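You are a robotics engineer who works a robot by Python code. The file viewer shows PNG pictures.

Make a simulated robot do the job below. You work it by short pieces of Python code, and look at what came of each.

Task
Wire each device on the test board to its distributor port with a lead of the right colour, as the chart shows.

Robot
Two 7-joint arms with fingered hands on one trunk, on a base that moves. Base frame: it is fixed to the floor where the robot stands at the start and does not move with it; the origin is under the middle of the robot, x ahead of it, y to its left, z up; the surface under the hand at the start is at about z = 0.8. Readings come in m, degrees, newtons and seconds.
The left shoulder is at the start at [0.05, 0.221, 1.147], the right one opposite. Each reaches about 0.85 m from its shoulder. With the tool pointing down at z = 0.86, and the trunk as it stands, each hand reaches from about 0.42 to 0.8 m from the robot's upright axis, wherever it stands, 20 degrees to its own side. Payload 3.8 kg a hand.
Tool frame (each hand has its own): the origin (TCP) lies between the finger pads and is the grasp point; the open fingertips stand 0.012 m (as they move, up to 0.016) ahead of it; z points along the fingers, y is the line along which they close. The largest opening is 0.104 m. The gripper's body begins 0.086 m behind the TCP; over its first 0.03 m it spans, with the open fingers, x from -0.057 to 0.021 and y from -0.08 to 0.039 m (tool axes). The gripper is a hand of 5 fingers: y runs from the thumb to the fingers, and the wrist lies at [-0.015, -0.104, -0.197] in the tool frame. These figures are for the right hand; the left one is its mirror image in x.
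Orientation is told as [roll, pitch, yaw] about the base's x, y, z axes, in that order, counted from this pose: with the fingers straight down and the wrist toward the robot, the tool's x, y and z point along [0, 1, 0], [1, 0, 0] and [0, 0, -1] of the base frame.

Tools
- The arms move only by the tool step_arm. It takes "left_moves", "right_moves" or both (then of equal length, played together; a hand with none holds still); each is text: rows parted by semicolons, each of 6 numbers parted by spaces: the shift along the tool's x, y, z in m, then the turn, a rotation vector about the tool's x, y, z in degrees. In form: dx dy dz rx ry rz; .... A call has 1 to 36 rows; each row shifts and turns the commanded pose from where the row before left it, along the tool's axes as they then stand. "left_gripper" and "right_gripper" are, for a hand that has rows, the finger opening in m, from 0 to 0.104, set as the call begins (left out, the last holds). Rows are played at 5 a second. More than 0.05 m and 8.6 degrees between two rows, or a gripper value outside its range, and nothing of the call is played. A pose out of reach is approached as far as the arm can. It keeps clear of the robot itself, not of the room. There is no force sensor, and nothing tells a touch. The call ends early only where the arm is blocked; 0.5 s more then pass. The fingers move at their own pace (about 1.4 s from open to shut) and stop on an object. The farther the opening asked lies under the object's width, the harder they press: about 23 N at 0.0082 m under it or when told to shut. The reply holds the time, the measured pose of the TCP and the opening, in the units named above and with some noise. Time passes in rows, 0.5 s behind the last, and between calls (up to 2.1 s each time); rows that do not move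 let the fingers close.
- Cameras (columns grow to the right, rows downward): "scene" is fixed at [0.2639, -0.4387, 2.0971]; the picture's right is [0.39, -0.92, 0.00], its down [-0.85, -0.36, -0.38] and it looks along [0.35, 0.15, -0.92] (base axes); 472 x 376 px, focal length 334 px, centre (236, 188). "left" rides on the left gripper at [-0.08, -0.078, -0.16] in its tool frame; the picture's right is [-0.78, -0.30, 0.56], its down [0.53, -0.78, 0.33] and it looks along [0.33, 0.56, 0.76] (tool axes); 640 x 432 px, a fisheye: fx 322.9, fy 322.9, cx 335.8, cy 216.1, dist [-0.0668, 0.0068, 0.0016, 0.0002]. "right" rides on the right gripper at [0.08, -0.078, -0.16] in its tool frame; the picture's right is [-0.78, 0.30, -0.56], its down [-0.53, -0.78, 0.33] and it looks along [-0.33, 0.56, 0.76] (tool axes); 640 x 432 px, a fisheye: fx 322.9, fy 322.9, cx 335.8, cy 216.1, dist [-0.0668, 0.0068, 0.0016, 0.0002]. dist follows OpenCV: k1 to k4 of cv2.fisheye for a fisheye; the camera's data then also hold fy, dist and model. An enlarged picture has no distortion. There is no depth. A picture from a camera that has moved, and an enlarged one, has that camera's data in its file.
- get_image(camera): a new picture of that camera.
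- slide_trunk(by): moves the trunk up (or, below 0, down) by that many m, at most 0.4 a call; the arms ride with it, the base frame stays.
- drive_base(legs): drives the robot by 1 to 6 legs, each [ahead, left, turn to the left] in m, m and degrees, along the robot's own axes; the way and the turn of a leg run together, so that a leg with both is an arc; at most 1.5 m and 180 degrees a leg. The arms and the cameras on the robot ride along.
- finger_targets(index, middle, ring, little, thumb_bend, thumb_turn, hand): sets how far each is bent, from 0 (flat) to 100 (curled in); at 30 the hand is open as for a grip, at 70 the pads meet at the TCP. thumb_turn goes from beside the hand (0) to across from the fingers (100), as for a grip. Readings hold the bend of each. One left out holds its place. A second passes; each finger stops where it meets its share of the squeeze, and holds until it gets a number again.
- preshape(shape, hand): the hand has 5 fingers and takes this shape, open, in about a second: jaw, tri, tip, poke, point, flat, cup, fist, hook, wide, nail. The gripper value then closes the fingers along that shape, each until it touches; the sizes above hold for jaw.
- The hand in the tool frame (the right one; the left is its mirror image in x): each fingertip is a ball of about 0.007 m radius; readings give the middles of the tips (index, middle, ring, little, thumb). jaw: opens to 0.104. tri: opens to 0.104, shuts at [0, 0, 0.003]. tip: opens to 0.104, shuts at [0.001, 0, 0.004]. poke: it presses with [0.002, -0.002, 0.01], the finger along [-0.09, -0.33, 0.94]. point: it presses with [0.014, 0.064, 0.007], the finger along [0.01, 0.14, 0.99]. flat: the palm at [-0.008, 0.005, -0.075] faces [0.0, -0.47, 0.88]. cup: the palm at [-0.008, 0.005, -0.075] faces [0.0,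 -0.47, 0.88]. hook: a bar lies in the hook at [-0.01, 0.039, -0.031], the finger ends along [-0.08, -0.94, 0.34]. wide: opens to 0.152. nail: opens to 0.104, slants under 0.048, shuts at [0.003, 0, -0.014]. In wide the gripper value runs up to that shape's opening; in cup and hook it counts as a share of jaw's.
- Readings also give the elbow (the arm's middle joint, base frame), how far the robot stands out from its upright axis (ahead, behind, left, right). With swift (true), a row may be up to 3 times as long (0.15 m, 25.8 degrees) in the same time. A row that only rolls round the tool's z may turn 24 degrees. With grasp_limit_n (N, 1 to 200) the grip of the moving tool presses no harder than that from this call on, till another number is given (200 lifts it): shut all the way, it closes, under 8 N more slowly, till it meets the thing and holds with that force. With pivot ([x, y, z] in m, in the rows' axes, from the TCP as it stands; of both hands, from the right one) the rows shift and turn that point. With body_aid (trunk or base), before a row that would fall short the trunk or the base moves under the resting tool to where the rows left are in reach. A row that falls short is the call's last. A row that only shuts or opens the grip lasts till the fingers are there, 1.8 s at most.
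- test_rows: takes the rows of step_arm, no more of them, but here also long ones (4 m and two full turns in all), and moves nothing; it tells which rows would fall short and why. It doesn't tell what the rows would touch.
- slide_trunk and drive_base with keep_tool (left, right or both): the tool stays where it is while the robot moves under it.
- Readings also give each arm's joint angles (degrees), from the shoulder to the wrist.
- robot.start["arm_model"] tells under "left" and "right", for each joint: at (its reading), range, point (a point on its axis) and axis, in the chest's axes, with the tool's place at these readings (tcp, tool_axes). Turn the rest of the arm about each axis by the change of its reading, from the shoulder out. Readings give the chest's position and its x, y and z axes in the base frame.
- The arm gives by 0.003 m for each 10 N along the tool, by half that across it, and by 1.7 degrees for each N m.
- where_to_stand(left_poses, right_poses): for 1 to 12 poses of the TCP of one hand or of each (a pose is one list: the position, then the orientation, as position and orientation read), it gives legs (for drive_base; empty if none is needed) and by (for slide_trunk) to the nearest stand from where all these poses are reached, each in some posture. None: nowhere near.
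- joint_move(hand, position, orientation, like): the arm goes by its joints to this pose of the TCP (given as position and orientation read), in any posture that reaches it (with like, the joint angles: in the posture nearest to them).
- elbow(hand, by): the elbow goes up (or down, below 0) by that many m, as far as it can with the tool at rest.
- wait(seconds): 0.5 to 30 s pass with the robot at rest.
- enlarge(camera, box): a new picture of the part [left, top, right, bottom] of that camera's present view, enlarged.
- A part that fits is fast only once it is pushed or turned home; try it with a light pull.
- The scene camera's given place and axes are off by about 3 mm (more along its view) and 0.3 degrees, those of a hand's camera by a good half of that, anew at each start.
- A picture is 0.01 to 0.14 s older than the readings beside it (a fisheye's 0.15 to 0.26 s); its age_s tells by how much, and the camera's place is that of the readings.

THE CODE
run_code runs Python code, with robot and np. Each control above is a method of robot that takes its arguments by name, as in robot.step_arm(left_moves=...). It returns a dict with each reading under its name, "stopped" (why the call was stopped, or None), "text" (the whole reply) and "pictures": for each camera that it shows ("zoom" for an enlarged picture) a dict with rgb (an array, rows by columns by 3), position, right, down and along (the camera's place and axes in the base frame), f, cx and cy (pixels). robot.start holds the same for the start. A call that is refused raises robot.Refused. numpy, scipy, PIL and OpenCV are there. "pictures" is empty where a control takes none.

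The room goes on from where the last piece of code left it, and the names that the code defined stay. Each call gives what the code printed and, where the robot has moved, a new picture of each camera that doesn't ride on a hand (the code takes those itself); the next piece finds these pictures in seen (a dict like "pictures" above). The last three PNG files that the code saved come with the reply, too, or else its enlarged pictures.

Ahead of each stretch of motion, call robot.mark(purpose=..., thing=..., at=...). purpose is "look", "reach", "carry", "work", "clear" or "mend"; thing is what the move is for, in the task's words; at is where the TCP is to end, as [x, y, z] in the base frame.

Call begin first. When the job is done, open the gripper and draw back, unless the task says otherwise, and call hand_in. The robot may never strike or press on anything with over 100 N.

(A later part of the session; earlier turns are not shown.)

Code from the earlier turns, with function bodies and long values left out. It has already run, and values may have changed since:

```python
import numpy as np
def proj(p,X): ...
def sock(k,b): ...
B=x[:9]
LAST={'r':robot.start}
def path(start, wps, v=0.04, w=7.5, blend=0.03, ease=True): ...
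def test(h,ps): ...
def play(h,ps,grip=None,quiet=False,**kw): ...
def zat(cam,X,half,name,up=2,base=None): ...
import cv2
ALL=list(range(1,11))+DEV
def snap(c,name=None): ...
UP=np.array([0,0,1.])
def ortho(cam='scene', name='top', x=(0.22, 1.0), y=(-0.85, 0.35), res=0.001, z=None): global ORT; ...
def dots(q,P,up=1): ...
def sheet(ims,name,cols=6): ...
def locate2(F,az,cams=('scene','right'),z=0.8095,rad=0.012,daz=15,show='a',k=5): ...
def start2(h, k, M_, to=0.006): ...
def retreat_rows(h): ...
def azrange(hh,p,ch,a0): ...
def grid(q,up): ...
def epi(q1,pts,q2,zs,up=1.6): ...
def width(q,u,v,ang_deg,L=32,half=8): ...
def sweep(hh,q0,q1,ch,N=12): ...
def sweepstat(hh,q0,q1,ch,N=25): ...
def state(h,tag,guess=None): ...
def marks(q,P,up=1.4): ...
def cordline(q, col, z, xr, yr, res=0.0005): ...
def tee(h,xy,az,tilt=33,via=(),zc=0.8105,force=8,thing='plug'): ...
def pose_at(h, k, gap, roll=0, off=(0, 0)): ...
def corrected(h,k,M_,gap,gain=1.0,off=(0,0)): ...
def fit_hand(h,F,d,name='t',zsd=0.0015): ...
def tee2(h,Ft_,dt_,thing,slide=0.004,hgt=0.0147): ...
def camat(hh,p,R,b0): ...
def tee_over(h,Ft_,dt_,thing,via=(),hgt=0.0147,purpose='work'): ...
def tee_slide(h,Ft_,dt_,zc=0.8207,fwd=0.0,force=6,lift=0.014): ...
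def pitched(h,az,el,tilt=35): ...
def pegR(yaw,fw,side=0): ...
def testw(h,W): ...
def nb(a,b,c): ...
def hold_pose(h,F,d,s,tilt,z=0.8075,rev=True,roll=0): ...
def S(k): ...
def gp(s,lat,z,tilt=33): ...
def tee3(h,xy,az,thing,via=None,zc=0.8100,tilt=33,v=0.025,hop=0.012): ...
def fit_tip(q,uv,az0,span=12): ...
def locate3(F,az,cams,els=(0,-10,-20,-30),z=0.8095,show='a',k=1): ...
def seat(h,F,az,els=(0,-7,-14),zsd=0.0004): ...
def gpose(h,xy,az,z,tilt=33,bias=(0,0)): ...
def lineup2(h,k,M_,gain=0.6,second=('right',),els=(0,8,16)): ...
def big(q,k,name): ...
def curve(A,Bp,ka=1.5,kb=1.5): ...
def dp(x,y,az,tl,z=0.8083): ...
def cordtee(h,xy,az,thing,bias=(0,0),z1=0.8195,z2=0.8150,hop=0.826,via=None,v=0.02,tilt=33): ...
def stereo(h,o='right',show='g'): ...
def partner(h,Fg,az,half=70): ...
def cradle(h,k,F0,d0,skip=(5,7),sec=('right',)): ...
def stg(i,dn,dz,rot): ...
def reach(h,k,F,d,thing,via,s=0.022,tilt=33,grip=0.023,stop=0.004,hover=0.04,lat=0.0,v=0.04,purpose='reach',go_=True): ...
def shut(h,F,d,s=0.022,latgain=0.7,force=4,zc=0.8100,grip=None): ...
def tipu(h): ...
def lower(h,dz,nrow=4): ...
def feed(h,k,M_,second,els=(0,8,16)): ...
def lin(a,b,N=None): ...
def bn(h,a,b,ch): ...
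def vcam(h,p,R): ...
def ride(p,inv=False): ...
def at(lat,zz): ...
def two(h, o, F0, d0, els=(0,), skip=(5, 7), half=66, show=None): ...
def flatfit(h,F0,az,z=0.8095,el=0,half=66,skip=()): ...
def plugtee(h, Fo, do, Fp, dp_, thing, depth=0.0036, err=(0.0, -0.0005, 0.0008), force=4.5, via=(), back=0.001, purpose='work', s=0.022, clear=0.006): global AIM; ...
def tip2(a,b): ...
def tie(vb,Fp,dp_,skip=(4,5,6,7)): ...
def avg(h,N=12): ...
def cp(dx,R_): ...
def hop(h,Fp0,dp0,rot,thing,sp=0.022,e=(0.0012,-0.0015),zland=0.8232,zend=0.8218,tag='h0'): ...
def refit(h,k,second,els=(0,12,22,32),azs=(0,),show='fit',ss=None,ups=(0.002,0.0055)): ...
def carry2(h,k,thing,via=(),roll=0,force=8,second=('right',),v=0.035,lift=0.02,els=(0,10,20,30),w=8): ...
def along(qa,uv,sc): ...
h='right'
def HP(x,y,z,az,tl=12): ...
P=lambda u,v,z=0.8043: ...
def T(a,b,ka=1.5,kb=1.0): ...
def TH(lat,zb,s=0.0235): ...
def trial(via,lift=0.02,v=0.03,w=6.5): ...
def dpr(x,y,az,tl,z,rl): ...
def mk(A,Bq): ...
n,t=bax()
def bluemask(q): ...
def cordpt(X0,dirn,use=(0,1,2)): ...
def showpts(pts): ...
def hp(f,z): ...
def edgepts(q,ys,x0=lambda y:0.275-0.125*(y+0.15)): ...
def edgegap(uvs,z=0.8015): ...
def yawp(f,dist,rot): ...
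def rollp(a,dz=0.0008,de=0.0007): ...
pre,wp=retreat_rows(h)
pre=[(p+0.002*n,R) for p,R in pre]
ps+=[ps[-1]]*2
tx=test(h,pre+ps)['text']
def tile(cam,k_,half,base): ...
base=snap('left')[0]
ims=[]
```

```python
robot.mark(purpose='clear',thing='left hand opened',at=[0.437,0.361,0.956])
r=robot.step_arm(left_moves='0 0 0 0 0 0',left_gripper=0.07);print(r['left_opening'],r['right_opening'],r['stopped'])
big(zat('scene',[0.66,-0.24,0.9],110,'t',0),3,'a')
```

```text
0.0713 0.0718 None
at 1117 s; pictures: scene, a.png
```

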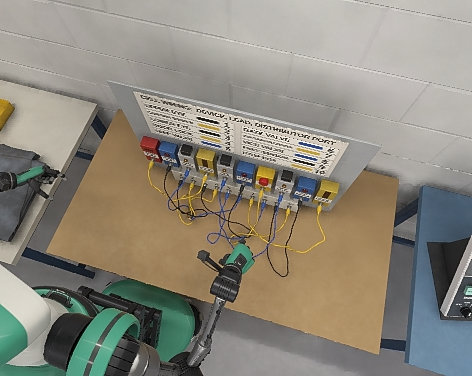

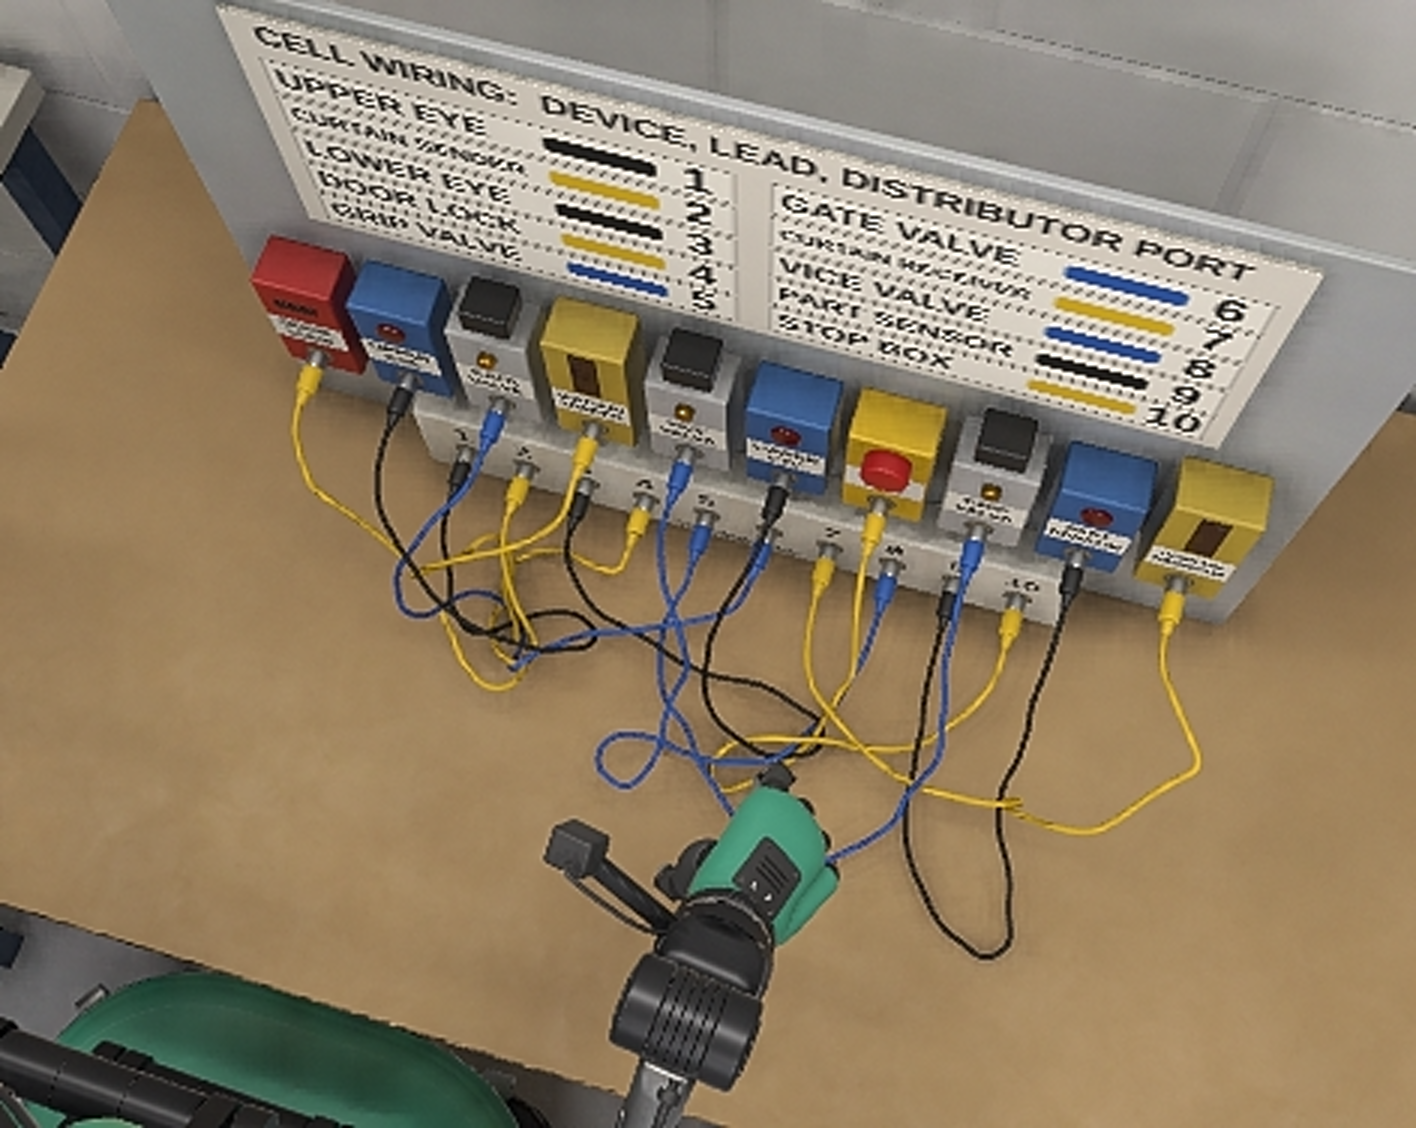

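Request:
hand_in()

```text
Handed in.
```

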